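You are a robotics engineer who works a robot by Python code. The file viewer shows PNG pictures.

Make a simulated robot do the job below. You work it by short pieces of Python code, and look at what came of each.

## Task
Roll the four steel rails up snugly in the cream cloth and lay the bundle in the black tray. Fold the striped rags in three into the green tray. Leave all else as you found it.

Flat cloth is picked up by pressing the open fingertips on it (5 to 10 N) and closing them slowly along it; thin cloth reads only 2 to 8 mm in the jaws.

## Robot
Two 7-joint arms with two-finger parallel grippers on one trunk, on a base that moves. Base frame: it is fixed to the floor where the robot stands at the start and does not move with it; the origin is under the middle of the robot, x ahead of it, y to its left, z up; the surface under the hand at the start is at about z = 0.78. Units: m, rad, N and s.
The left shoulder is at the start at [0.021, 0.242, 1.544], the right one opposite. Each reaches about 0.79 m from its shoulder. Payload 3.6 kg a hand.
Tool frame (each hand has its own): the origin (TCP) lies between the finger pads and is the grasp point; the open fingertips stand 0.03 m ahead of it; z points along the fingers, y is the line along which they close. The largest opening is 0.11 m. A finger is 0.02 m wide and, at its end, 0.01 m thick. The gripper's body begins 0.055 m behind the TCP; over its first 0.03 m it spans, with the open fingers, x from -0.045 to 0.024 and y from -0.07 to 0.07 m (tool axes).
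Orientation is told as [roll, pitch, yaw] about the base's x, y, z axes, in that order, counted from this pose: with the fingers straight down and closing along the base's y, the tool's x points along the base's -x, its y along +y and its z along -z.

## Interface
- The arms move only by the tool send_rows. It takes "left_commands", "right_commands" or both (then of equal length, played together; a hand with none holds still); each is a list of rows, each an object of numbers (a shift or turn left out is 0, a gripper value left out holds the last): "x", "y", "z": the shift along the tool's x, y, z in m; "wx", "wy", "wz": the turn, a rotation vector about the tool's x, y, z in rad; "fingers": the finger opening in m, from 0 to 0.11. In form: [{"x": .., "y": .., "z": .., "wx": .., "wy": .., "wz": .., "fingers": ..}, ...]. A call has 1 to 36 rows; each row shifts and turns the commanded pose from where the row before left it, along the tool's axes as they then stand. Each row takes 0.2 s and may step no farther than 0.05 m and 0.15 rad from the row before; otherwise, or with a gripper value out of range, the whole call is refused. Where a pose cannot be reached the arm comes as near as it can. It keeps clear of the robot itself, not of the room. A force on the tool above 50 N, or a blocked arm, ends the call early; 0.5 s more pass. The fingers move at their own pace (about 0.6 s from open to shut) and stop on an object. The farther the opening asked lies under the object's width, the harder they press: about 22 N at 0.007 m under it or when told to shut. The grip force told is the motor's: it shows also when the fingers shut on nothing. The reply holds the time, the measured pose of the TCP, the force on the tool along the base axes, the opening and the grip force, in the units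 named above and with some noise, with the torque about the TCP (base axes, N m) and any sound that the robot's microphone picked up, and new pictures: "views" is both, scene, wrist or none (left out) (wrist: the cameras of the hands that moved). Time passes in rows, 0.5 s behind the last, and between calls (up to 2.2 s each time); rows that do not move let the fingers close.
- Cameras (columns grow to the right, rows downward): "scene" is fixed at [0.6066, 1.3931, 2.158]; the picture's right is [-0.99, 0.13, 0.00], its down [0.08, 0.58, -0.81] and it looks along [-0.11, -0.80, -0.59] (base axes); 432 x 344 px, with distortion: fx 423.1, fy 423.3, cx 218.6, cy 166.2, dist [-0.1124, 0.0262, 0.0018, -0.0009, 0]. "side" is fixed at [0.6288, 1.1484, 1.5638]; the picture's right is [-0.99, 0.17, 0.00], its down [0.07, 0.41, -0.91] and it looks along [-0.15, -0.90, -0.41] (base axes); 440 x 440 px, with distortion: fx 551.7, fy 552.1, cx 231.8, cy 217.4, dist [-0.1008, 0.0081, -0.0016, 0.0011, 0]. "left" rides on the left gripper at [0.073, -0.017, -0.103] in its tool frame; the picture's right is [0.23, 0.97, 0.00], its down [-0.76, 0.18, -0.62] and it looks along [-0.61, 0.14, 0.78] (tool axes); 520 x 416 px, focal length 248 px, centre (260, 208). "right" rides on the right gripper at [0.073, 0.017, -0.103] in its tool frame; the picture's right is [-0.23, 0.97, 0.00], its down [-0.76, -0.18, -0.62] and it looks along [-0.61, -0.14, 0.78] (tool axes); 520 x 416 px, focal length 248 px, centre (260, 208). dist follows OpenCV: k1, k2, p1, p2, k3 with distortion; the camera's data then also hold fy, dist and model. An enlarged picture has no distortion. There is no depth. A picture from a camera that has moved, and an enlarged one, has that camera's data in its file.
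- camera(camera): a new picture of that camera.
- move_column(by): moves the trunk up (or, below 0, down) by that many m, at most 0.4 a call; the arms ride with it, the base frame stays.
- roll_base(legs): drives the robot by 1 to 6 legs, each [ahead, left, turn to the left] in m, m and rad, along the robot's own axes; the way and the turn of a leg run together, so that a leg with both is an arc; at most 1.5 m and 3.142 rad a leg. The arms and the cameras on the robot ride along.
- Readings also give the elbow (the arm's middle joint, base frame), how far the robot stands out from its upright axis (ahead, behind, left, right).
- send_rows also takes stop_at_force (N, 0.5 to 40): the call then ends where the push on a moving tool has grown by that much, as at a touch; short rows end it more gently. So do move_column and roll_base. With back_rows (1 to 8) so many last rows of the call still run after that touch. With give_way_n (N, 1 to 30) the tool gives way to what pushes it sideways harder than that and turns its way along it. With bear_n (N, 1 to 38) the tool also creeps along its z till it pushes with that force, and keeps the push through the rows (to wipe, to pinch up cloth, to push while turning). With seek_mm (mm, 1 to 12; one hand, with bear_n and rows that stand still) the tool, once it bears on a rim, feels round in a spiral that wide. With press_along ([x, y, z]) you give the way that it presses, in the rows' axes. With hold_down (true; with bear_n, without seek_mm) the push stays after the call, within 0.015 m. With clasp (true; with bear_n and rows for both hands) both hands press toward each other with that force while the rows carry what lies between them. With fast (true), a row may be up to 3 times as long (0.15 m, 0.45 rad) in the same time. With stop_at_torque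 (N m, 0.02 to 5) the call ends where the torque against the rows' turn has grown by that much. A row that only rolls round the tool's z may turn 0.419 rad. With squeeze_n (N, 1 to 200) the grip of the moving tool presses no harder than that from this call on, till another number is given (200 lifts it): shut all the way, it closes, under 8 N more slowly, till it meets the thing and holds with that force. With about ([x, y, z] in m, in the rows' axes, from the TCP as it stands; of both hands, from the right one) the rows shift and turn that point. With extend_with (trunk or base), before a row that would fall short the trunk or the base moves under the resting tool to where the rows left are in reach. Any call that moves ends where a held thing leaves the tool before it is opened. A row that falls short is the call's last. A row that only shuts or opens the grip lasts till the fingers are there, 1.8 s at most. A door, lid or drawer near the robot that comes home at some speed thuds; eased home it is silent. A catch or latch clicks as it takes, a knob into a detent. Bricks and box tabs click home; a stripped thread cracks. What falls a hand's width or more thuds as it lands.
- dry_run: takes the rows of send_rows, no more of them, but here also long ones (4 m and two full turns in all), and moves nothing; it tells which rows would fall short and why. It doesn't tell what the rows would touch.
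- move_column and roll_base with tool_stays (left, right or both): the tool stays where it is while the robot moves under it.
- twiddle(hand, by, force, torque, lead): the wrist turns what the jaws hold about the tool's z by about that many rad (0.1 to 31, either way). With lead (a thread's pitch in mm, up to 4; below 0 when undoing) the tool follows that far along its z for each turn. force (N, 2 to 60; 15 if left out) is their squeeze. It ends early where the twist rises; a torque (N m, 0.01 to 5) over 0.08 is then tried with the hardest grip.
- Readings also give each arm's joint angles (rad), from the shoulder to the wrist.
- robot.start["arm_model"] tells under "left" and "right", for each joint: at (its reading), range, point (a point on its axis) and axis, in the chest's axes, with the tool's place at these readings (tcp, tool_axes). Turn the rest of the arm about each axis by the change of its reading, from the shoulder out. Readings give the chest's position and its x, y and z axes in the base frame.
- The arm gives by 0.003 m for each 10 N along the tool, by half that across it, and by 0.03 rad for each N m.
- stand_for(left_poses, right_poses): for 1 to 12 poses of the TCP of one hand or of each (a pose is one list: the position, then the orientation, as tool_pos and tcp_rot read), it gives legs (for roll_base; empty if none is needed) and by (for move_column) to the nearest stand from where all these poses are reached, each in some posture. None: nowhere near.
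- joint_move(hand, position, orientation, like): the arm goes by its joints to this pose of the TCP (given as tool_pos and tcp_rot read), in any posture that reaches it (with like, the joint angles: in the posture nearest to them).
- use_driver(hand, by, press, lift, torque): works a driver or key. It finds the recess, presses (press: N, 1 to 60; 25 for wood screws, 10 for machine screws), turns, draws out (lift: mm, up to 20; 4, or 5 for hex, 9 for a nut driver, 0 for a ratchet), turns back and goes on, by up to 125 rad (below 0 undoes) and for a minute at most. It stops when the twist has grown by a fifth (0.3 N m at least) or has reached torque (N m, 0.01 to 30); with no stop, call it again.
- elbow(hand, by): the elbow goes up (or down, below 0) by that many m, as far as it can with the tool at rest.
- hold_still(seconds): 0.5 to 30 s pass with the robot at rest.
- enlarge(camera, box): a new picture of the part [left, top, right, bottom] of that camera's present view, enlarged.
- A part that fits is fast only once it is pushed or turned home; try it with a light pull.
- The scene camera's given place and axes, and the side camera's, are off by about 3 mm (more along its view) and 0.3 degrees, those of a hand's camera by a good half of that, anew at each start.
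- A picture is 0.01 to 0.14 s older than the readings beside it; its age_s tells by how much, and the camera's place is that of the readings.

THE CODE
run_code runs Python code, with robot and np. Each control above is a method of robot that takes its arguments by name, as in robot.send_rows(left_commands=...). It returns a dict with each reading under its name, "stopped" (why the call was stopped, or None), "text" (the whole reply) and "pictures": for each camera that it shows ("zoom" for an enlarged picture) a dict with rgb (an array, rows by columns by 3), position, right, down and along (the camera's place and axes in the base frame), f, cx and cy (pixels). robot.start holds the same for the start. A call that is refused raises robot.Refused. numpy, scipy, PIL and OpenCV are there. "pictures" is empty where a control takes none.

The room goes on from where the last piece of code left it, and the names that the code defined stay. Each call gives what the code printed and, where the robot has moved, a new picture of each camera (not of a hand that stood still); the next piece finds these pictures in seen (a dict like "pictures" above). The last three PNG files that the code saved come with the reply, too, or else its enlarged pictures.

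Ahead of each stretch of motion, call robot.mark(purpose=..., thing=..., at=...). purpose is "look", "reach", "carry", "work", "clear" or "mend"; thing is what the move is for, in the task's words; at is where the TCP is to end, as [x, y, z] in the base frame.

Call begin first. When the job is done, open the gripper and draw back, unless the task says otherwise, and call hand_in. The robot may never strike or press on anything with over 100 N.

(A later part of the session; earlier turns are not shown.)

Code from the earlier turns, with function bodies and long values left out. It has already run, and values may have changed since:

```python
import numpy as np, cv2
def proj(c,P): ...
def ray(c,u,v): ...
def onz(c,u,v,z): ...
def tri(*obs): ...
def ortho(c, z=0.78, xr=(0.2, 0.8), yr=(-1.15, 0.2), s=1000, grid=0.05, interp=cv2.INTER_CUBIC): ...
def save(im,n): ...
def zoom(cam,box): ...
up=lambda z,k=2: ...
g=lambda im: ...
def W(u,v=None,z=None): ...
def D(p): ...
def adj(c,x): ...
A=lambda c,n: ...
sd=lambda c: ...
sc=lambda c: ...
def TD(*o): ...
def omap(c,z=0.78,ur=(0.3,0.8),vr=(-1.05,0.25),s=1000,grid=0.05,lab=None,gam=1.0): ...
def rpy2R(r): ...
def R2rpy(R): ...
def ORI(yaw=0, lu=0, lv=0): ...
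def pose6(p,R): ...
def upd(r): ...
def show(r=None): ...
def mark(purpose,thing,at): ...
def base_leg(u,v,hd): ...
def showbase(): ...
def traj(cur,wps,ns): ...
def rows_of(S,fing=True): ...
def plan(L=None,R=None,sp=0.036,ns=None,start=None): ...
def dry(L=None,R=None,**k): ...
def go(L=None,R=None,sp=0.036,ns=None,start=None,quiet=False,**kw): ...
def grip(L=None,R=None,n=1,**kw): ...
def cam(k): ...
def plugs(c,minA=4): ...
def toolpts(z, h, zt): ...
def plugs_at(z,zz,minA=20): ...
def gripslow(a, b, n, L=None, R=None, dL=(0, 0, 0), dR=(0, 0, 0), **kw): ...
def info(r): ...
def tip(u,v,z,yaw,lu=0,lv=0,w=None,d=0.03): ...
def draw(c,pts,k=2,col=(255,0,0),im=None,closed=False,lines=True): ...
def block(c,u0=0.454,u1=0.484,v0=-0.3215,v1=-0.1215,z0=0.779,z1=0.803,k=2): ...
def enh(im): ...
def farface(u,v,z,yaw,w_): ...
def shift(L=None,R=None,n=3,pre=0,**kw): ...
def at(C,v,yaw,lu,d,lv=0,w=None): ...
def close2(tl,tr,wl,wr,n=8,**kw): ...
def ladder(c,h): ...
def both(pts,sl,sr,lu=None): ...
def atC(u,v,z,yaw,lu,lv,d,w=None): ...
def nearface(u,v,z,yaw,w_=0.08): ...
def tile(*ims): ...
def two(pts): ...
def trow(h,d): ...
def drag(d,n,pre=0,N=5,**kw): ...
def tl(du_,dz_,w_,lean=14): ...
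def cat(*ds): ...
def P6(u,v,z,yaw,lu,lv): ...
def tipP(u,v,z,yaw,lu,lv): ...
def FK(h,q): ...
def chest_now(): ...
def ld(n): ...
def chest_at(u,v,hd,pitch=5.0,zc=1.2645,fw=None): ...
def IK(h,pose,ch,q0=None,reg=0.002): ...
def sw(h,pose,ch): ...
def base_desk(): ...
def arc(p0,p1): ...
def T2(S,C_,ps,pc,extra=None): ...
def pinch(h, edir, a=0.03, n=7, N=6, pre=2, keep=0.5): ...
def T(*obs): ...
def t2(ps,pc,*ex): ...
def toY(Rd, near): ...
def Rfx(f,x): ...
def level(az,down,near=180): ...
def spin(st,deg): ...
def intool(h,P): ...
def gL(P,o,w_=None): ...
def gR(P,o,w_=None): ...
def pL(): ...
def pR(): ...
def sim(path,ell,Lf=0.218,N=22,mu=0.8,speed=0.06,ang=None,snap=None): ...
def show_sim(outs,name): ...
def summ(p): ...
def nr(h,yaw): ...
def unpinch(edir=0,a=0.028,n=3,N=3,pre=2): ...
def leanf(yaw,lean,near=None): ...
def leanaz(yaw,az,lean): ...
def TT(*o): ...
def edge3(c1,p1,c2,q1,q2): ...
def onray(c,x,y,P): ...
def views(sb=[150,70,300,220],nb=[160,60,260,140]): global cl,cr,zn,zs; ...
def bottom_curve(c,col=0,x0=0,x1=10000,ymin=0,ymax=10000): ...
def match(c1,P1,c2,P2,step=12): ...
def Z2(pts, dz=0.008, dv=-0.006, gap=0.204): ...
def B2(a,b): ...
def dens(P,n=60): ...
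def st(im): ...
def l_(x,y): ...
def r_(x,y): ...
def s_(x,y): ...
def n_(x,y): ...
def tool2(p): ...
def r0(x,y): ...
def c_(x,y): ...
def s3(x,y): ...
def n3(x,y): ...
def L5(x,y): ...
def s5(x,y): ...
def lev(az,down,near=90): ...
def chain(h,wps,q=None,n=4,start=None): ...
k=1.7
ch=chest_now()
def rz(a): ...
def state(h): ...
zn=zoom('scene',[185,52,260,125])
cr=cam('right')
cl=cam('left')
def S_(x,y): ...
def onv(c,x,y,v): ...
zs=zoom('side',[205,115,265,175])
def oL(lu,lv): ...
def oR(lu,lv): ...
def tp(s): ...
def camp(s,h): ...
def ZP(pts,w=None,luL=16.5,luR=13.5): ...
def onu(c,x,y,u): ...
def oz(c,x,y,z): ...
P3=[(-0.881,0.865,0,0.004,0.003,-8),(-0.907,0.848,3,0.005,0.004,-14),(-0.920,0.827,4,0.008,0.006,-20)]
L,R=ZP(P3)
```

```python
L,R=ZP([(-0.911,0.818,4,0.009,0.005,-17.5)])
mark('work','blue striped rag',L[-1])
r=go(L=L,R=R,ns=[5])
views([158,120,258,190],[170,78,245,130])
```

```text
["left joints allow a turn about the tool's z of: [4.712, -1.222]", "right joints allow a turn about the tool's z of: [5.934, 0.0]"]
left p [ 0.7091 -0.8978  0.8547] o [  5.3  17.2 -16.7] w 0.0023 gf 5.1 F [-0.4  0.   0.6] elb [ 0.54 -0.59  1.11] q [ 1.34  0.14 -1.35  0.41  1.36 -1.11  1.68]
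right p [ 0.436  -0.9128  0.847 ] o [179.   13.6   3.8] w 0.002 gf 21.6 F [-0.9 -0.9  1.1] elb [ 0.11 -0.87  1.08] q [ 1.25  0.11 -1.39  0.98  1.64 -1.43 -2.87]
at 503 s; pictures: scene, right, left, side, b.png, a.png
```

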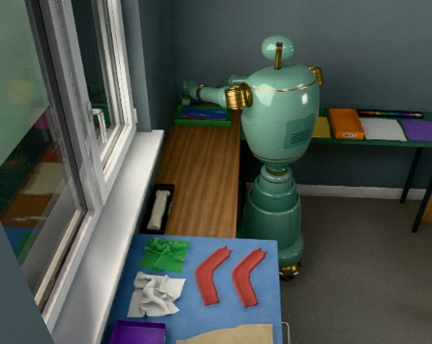

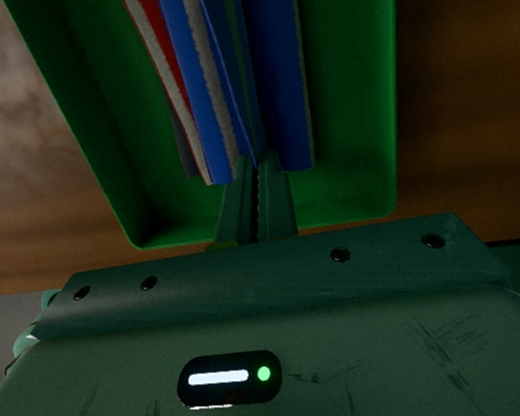

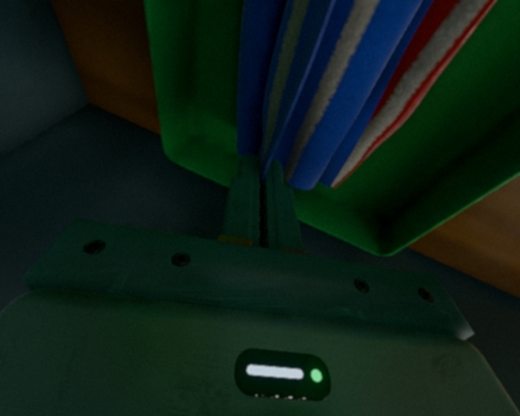

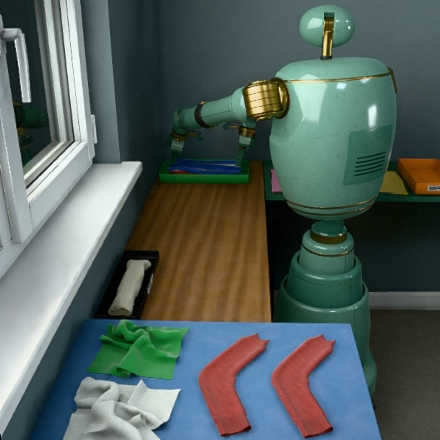

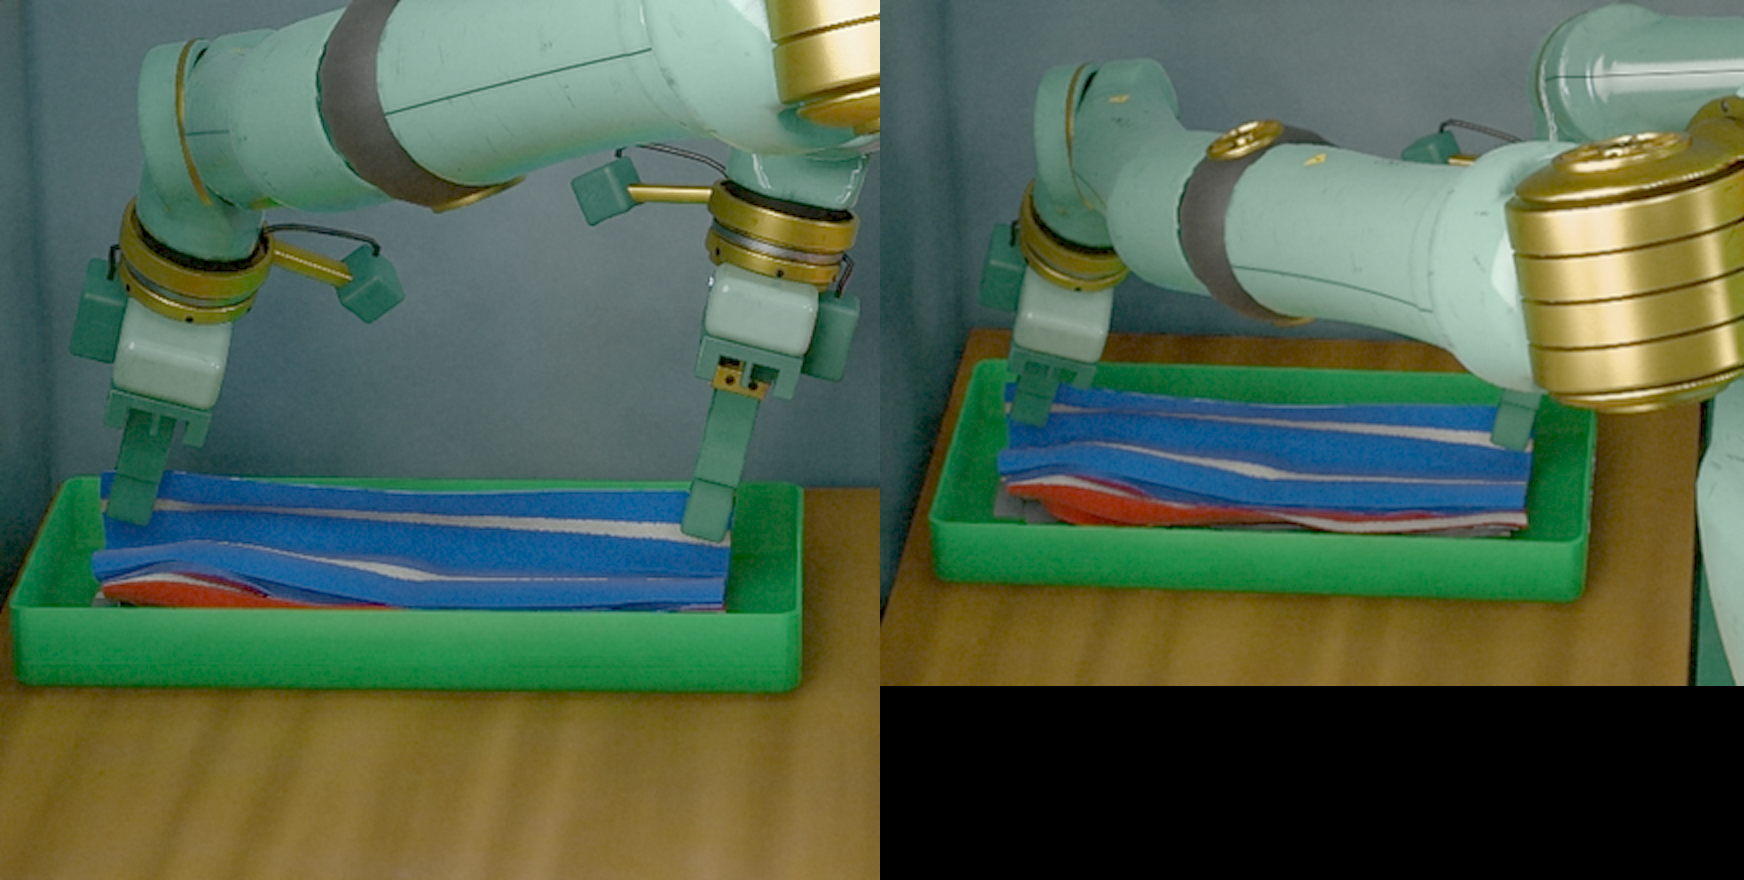

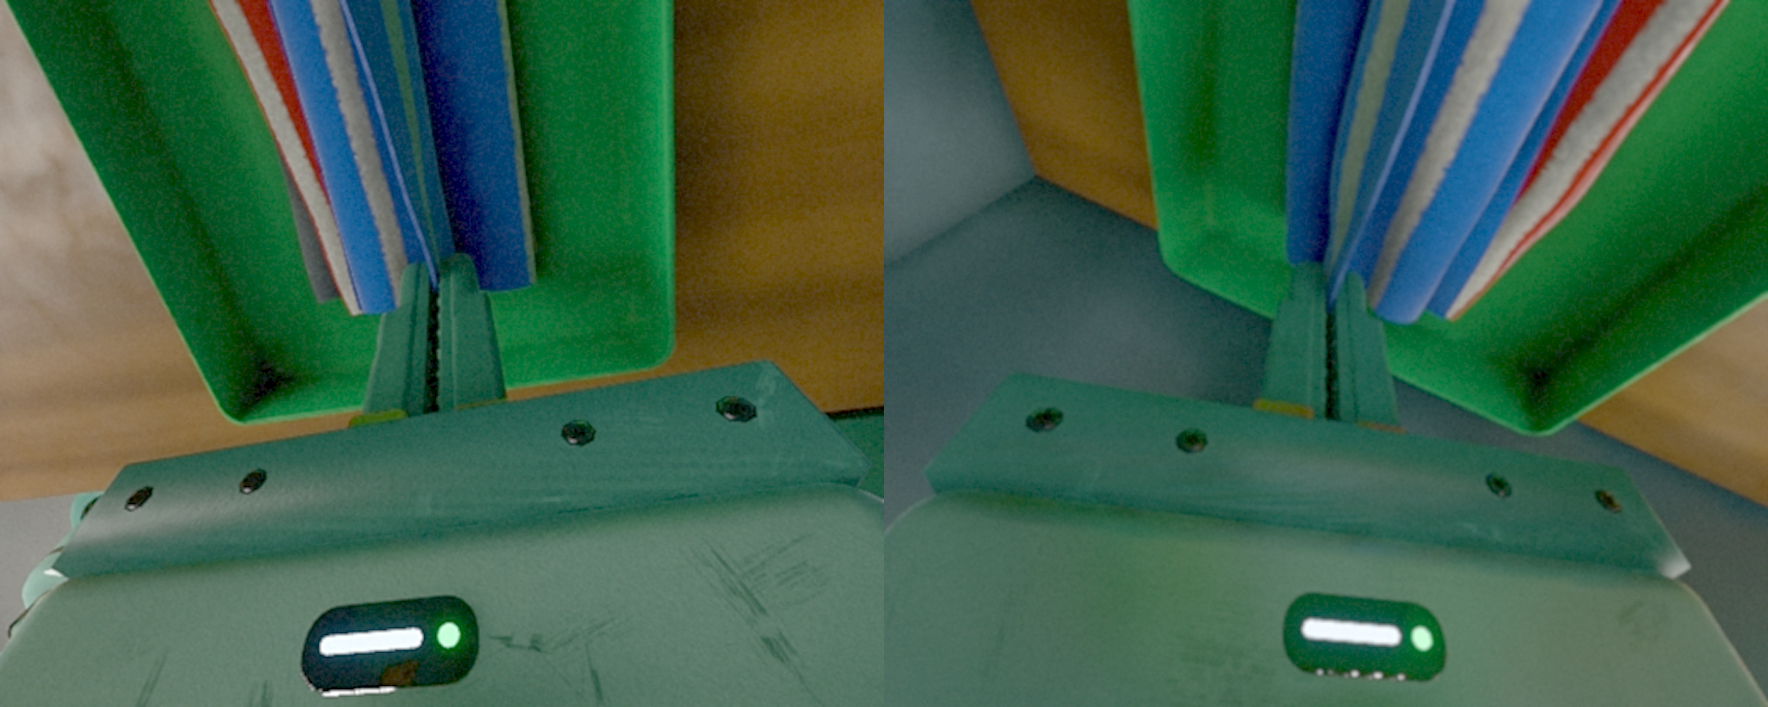

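```python
P4=[(-0.906,0.840,3,0.007,0.005,-14),(-0.883,0.862,0,0.004,0.004,-8),(-0.860,0.870,-2,0.004,0.007,-4),(-0.872,0.860,1,0.004,0.004,-5),(-0.894,0.844,4,0.006,0.004,-10),(-0.906,0.827,6,0.008,0.005,-14)]
L,R=ZP(P4); dry(L=L,R=R,ns=[3,3,4,3,4,4])
```

```text
21 rows: every row is in reach
at 503 s; pictures: scene, side
```

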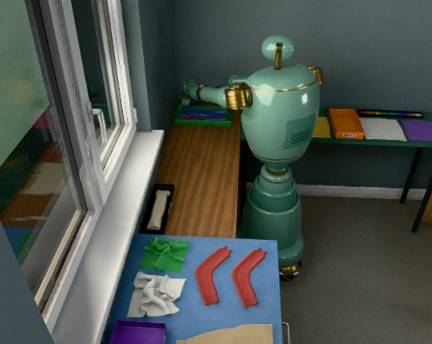

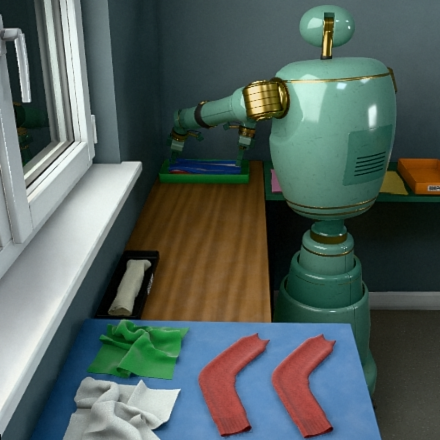

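```python
mark('mend','blue striped rag',L[-1])
r=go(L=L,R=R,ns=[3,3,4,3,4,4])
views([158,120,258,190],[170,78,245,130])
```

```text
["left joints allow a turn about the tool's z of: [4.538, -1.396]", "right joints allow a turn about the tool's z of: [5.934, 0.0]"]
left p [ 0.7085 -0.8933  0.863 ] o [  4.2  17.2 -13.4] w 0.0023 gf 5.2 F [-0.4  0.2  0.3] elb [ 0.53 -0.6   1.12] q [ 1.37  0.11 -1.37  0.36  1.4  -1.18  1.67]
right p [ 0.4358 -0.9094  0.8566] o [178.5  13.6   6.1] w 0.002 gf 22.1 F [-0.4 -1.   0.5] elb [ 0.11 -0.87  1.08] q [ 1.26  0.12 -1.36  0.99  1.69 -1.47 -2.86]
at 508 s; pictures: scene, right, left, side, b.png, a.png
```

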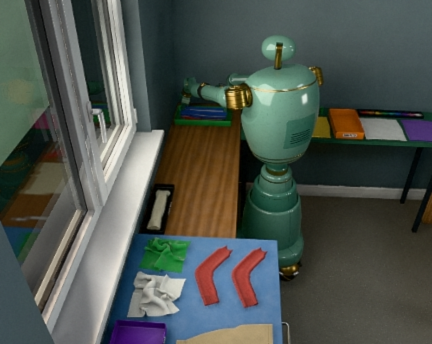

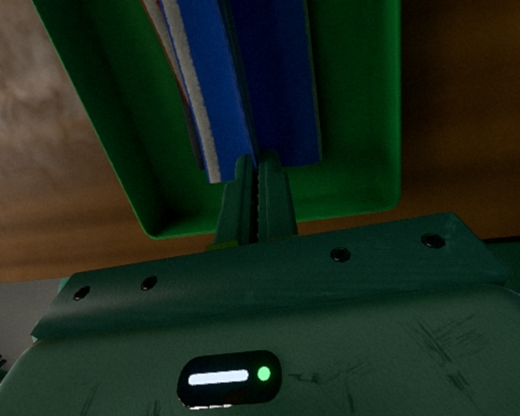

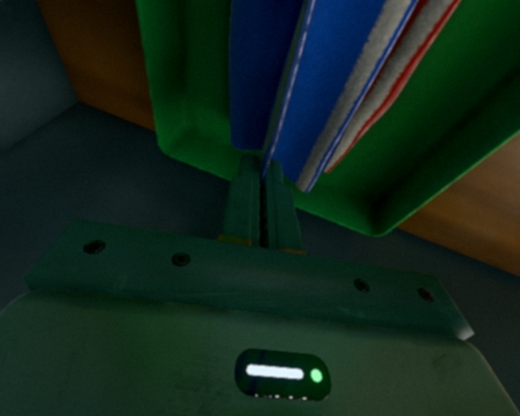

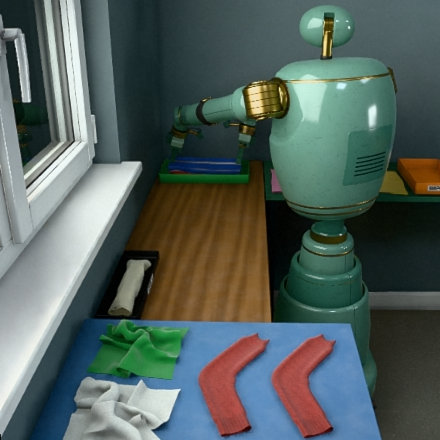

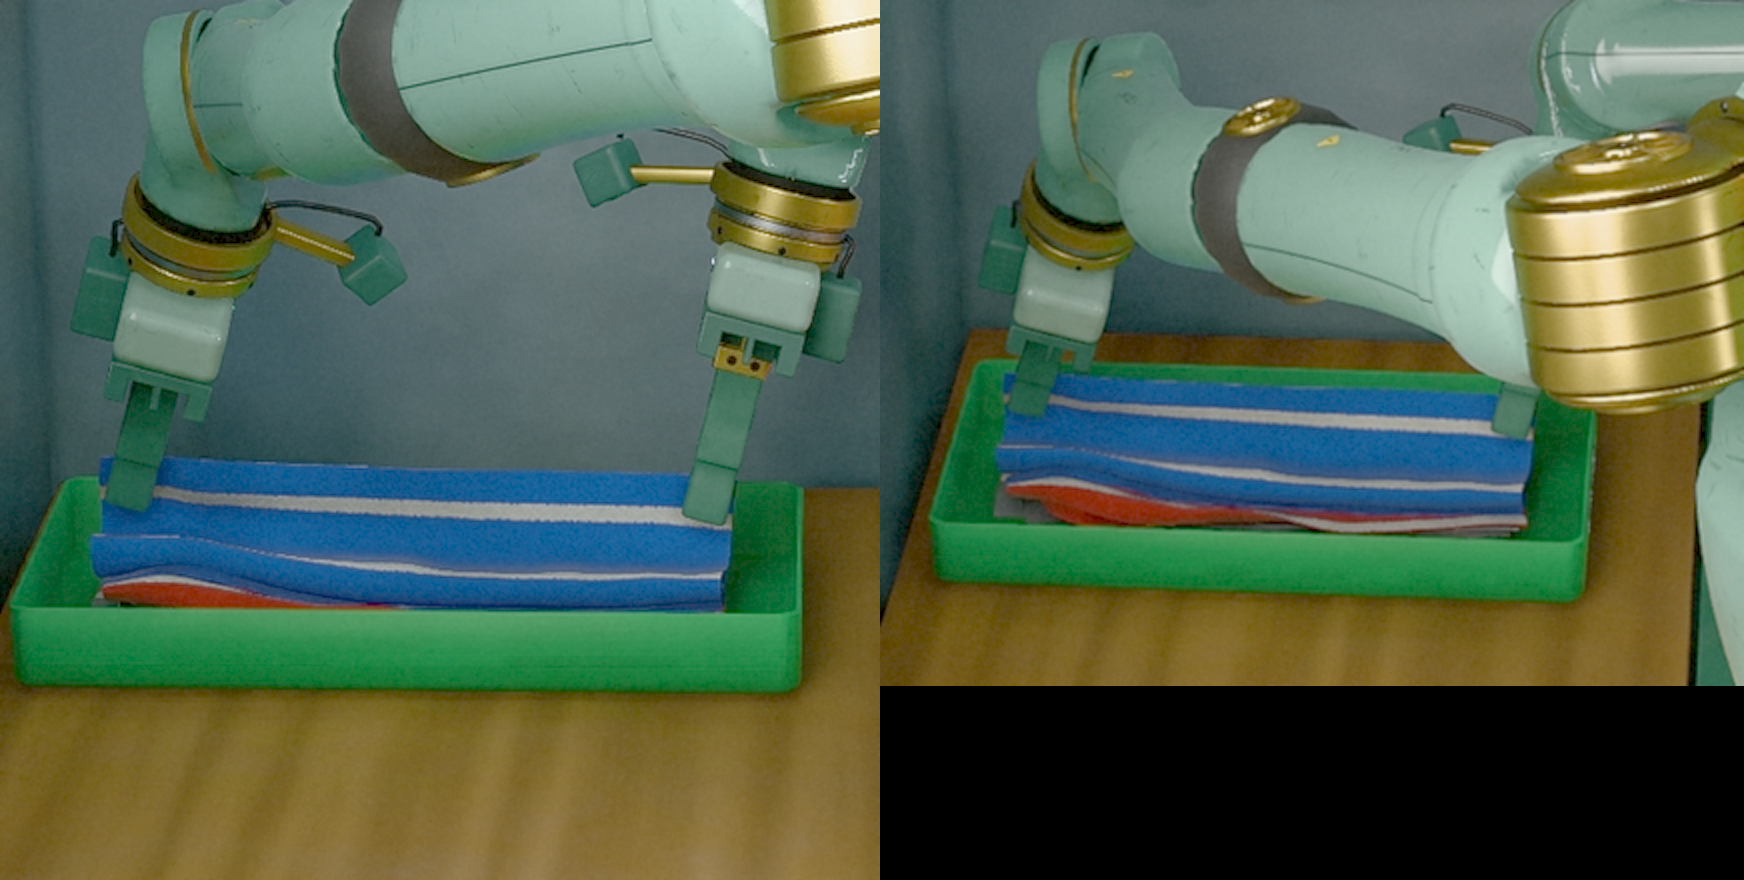

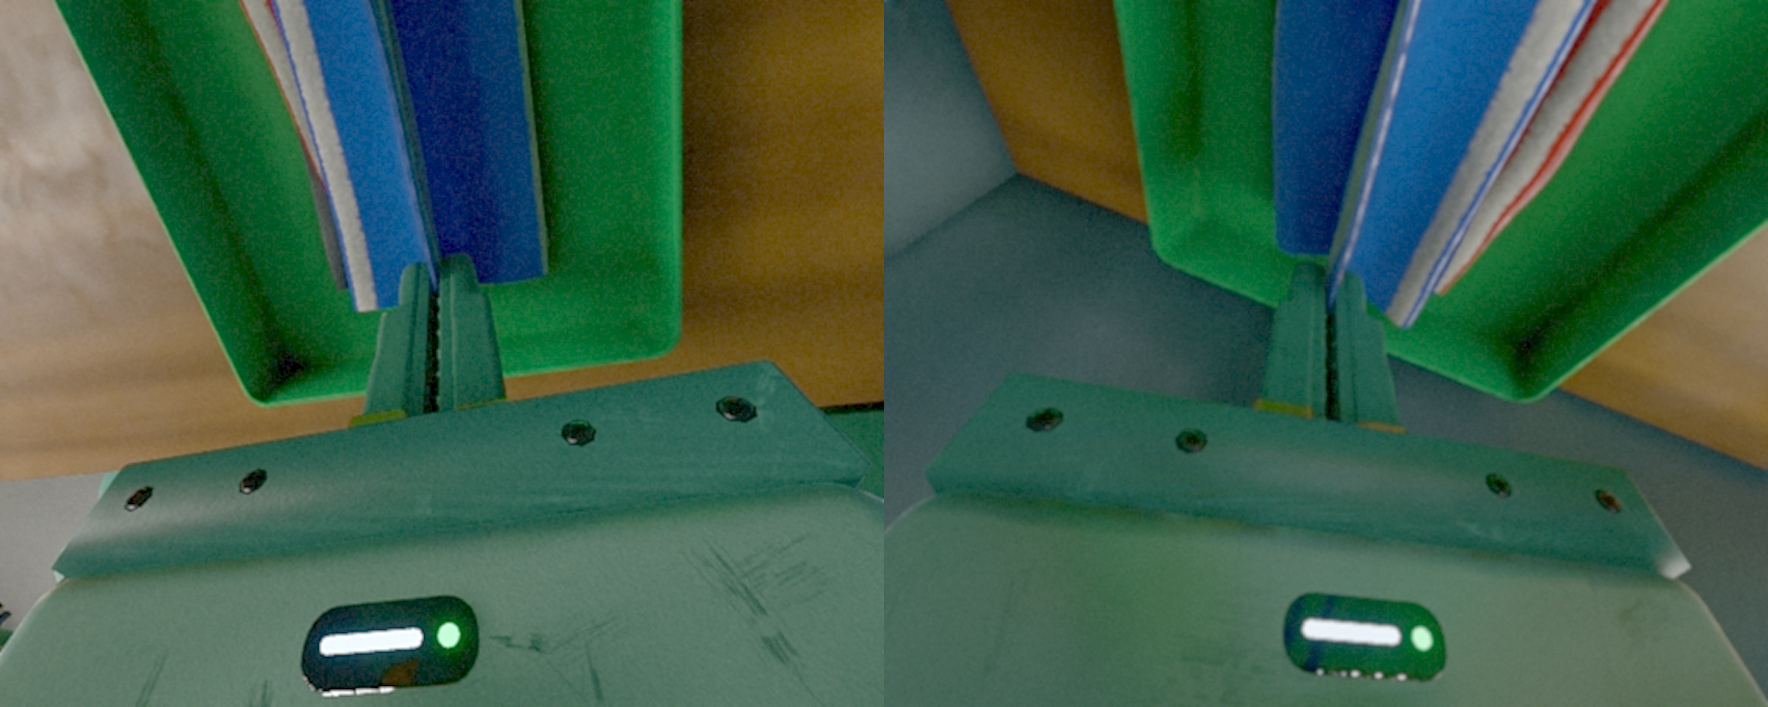

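```python
print('s2R',TT((cr,366/k,310/k),(sd(zs),722/2,576/2),(sc(zn),(1524-880)/2,487/2)))
print('s2L',TT((cl,(1396-884)/k,322/k),(sd(zs),94/2,535/2),(sc(zn),(998-880)/2,446/2)))
L1,R1=ZP([(-0.910,0.826,7,0.008,0.005,-16.5)],w=0.0)
L2,R2=ZP([(-0.922,0.826,5,0.011,0.005,-21)],w=0.03)
L3,R3=ZP([(-0.924,0.88,0,0.008,0.006,-21)],w=0.04)
L=L1+L2+L3; R=R1+R2+R3
dry(L=L,R=R,ns=[2,5,4])
```

```text
s2R (array([ 0.4326, -0.8699,  0.813 ]), array([1.3, 1.1, 0.7]))
s2L (array([ 0.7258, -0.8712,  0.8291]), array([1.2, 1.9, 2.1]))
11 rows: every row is in reach
at 508 s; pictures: scene, side
```

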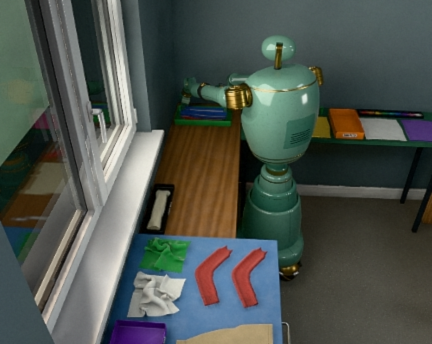

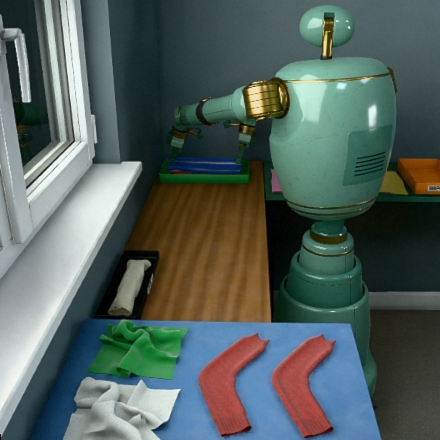

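```python
L1,R1=ZP([(-0.912,0.825,7,0.008,0.005,-17.5)],w=0.0)
L2,R2=ZP([(-0.923,0.825,5,0.011,0.006,-21)],w=0.03)
L=L1+L2+L3; R=R1+R2+R3
mark('clear','blue striped rag',L[-1])
r=go(L=L,R=R,ns=[3,5,4])
views([158,120,258,190],[170,78,245,130])
```

```text
["left joints allow a turn about the tool's z of: [4.712, -1.047]", "right joints allow a turn about the tool's z of: [5.76, -0.175]"]
left p [ 0.7092 -0.909   0.9142] o [  6.   17.5 -19.8] w 0.0403 gf 0.0 F [-0.5  0.1  0.1] elb [ 0.57 -0.57  1.13] q [ 1.4   0.26 -1.35  0.67  1.38 -1.23  1.84]
right p [ 0.4356 -0.9243  0.9087] o [180.   13.8  -0. ] w 0.0403 gf 0.0 F [-0.5 -0.8  0.4] elb [ 0.1  -0.89  1.11] q [ 1.36  0.17 -1.4   1.13  1.68 -1.53 -2.73]
at 511 s; pictures: scene, right, left, side, b.png, a.png
```

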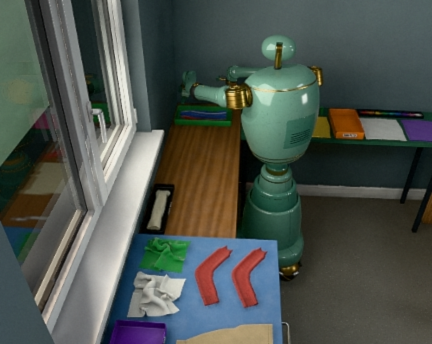

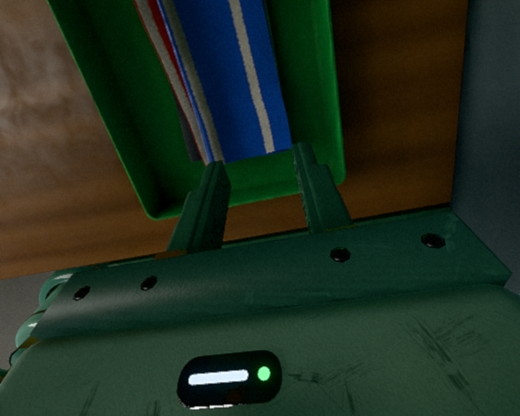

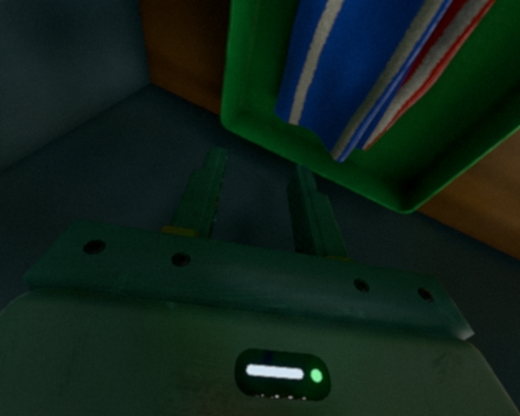

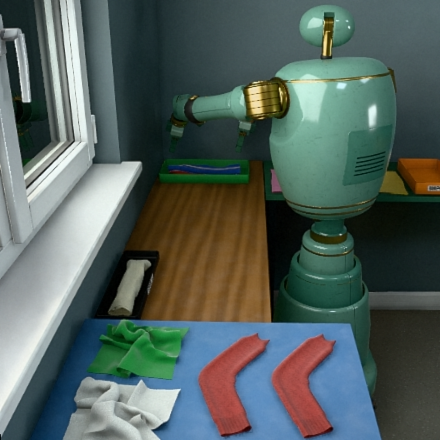

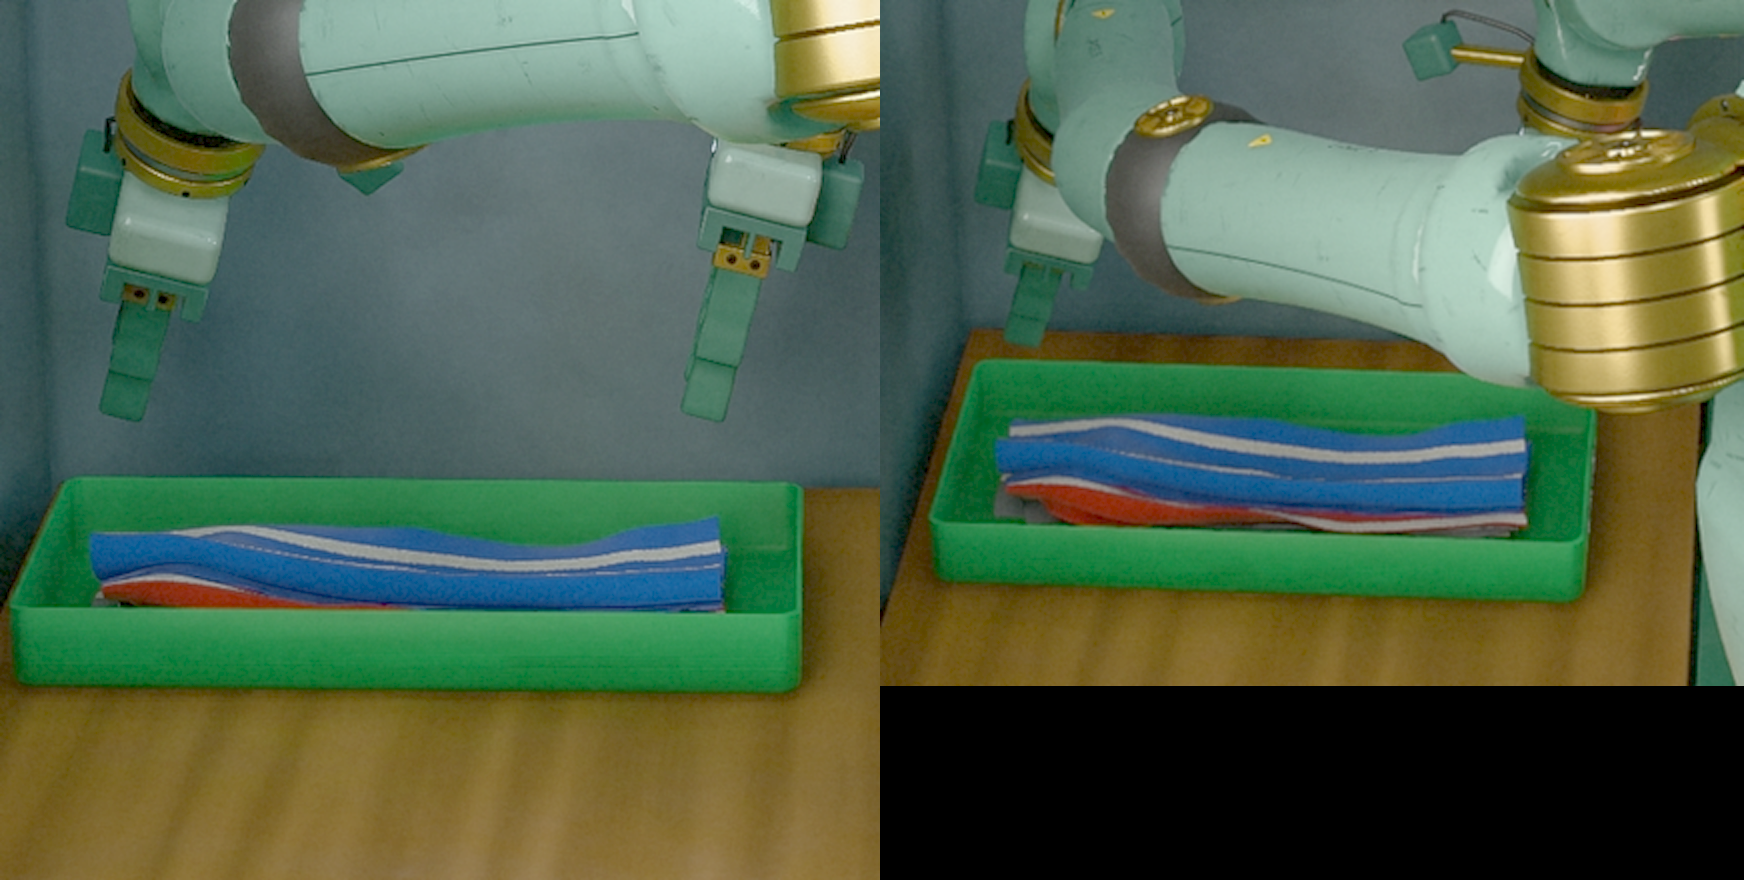

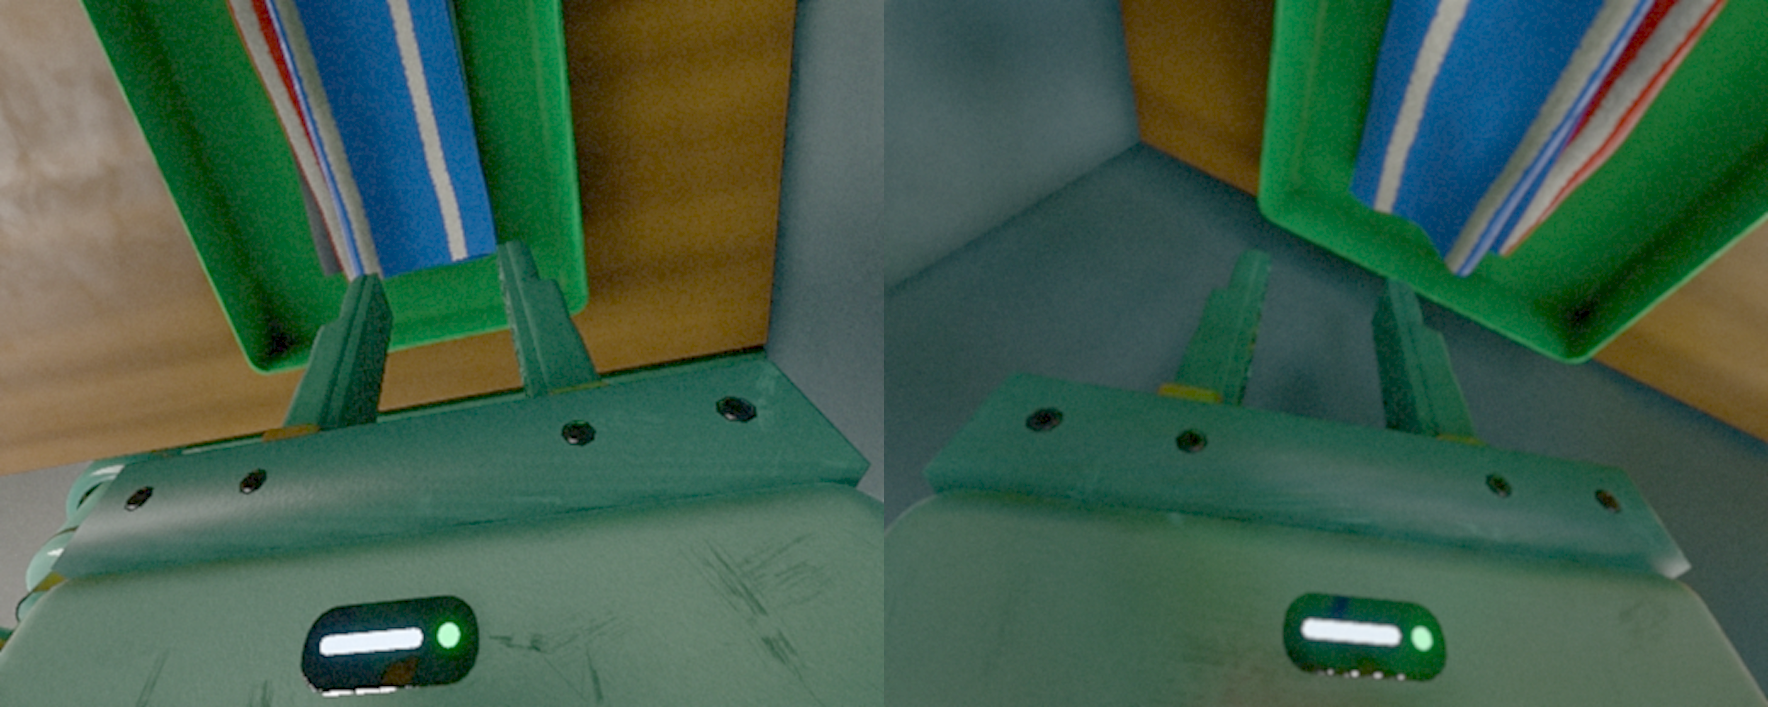

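```python
views([160,145,255,190],[172,98,235,130])
print('edgeR',TT((cr,496/k,251/k),(sd(zs),0,0)) if False else oz(cr,496/k,251/k,0.815), 'edge mid',oz(cr,447/k,0/k,0.805),'nearR',oz(cr,350/k,275/k,0.81),oz(cr,262/k,0/k,0.81))
print('edgeL',oz(cl,(1351-884)/k,190/k,0.815),oz(cl,(1394-884)/k,0,0.82),'nearL',oz(cl,(1465-884)/k,275/k,0.825))
s0=robot.start['pictures']; 
a=cam('scene'); b=cam('side')
save(np.vstack([tile(g(up(s0['scene'],2)),g(up(a,2)))]),'c.png')
```

```text
edgeR [ 0.4372 -0.9469  0.815 ] edge mid [ 0.5413 -0.9448  0.805 ] nearR [ 0.4399 -0.8701  0.81  ] [ 0.5581 -0.8702  0.81  ]
edgeL [ 0.7254 -0.9373  0.815 ] [ 0.6517 -0.9408  0.82  ] nearL [ 0.7336 -0.871   0.825 ]
at 511 s; pictures: b.png, a.png, c.png
```

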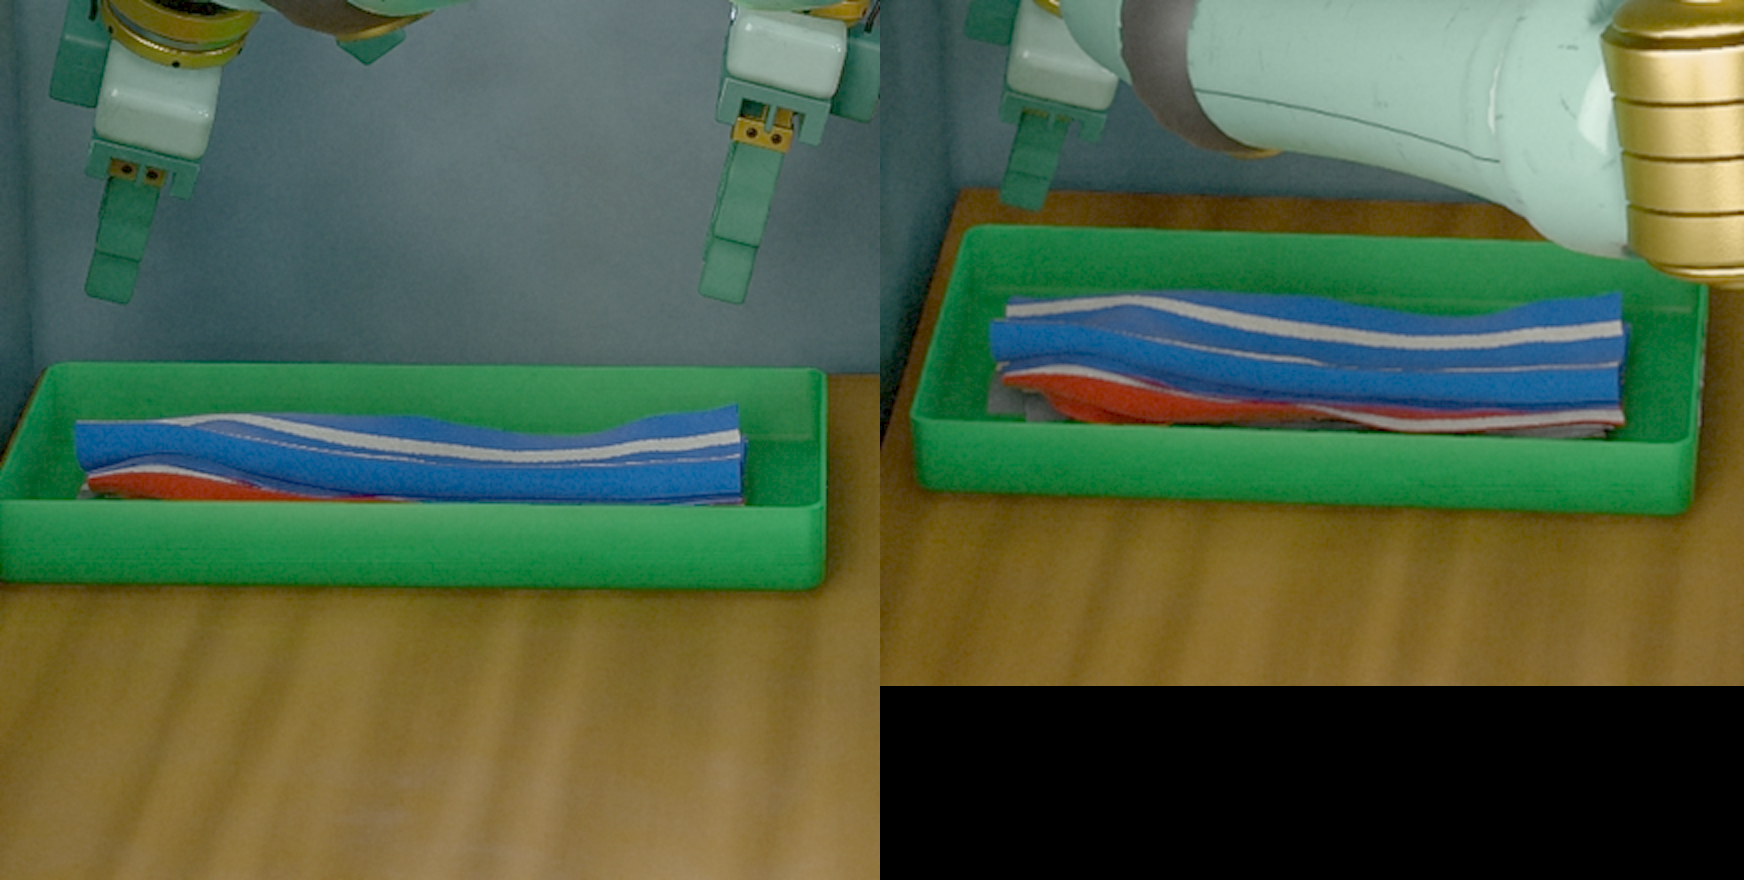

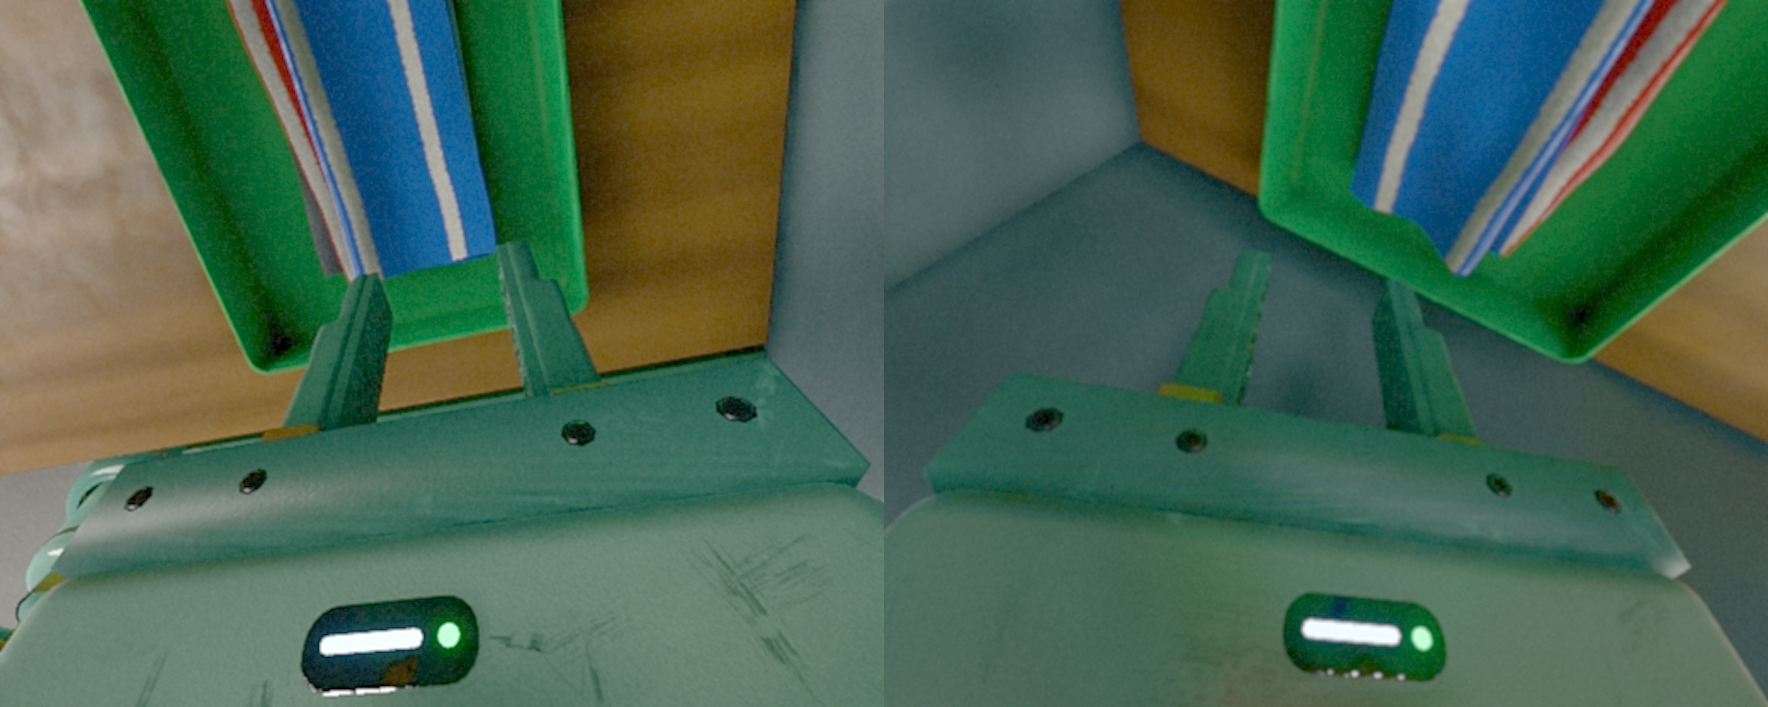

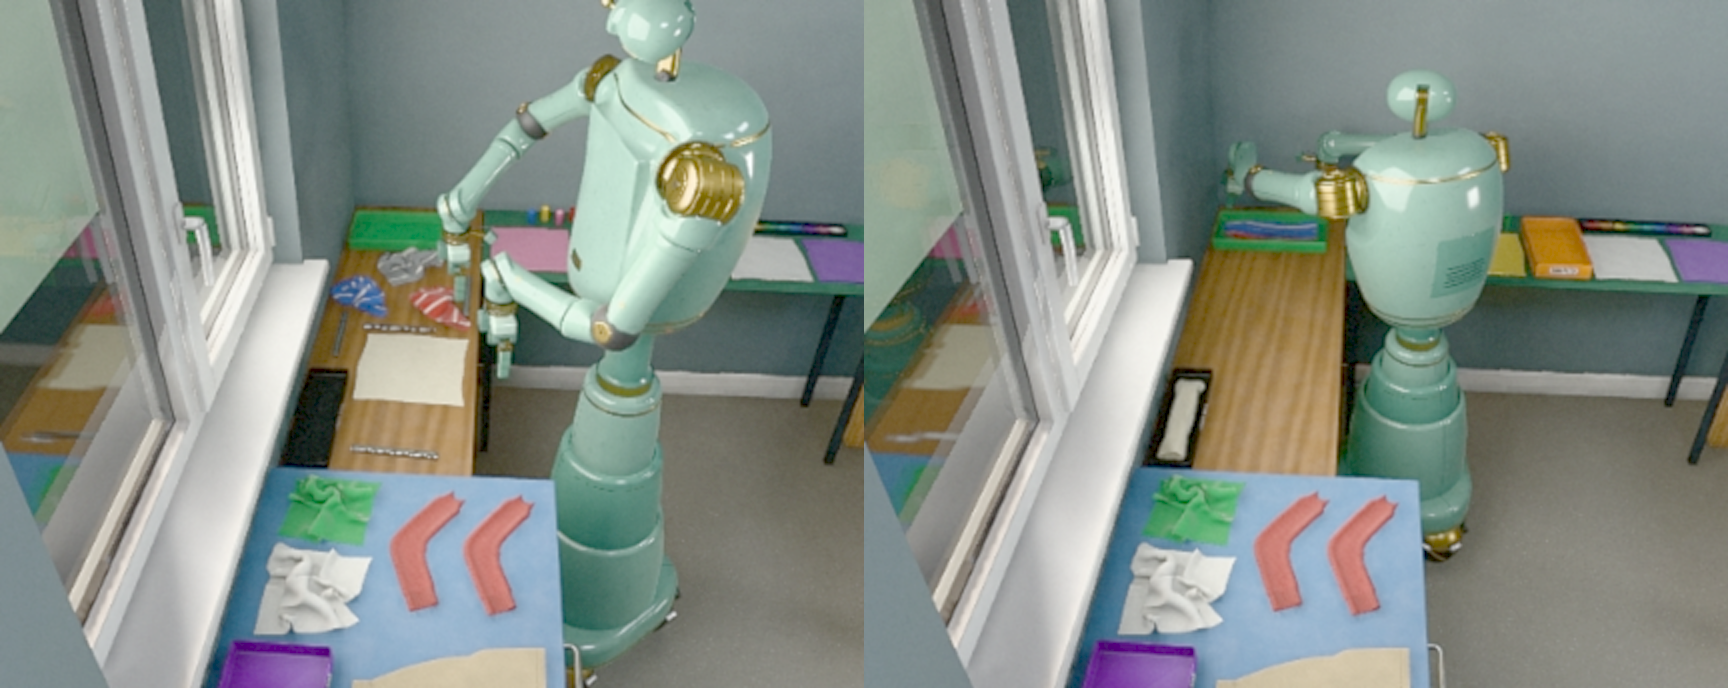

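```python
Lw=[(0.68,-0.85,0.98,4,15,-18,0.07),(0.61,-0.72,1.03,0,8,-12,0.08)]
Rw=[(0.415,-0.90,0.975,178,13,-3,0.07),(0.35,-0.82,1.04,172,12,-8,0.08)]
chain('left',Lw); chain('right',Rw); dry(L=Lw,R=Rw,ns=[4,5])
```

```text
[  0.68  -0.85   0.98   4.    15.   -18.  ] err 0.0 q [ 1.47  0.56 -1.36  1.27  1.53 -1.55  2.18] elb [ 0.63 -0.5   1.15] wr [ 0.63 -0.79  1.15]
[  0.61  -0.72   1.03   0.     8.   -12.  ] err 0.0 q [ 1.59  0.91 -1.43  1.9   1.89 -1.82  2.52] elb [ 0.67 -0.4   1.19] wr [ 0.58 -0.68  1.21]
[  0.42  -0.9    0.98 178.    13.    -3.  ] err 0.0 q [ 1.49  0.27 -1.43  1.42  1.78 -1.68 -2.43] elb [ 0.08 -0.91  1.15] wr [ 0.37 -0.89  1.16]
[  0.35  -0.82   1.04 172.    12.    -8.  ] err 0.0 q [ 1.7   0.38 -1.54  1.93  1.93 -1.81 -1.84] elb [ 0.05 -0.92  1.22] wr [ 0.31 -0.79  1.22]
9 rows: every row is in reach
at 511 s; pictures: scene, side
```

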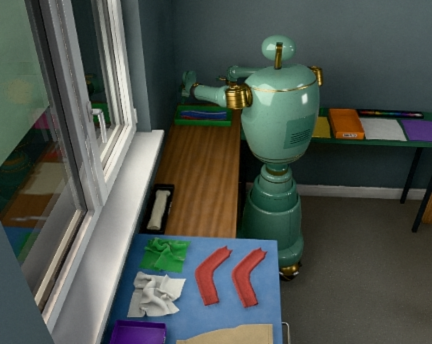

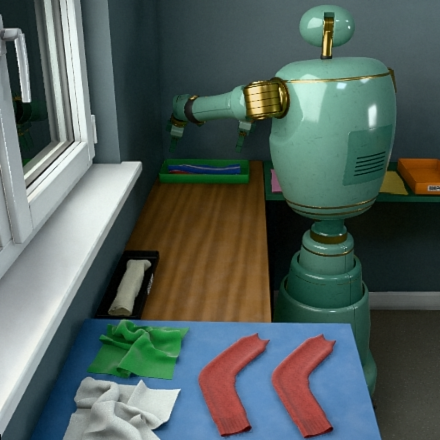

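```python
mark('clear','green tray',Lw[-1])
r=go(L=Lw,R=Rw,ns=[4,5])
z1=zoom('side',[95,240,175,325]); z2=zoom('scene',[135,178,190,240]); z3=zoom('side',[155,140,255,195]); z4=zoom('scene',[170,95,238,132])
save(tile(g(up(z1,1.7)),g(up(z2,2))),'a.png'); save(tile(g(up(z3,2)),g(up(z4,2))),'b.png')
```

```text
["left joints allow a turn about the tool's z of: [5.934, -0.524]", "right joints allow a turn about the tool's z of: [5.585, -1.222]"]
left p [ 0.6105 -0.7187  1.0309] o [ -0.1   8.  -12. ] w 0.0803 gf 0.1 F [-0.4 -0.3  0.4] elb [ 0.67 -0.4   1.19] q [ 1.58  0.91 -1.42  1.91  1.89 -1.82  2.52]
right p [ 0.3512 -0.8198  1.0403] o [171.8  11.9  -8.1] w 0.0806 gf 0.1 F [-0.5 -0.8  0.9] elb [ 0.05 -0.92  1.21] q [ 1.68  0.38 -1.52  1.92  1.93 -1.84 -1.83]
at 514 s; pictures: scene, right, left, side, a.png, b.png
```

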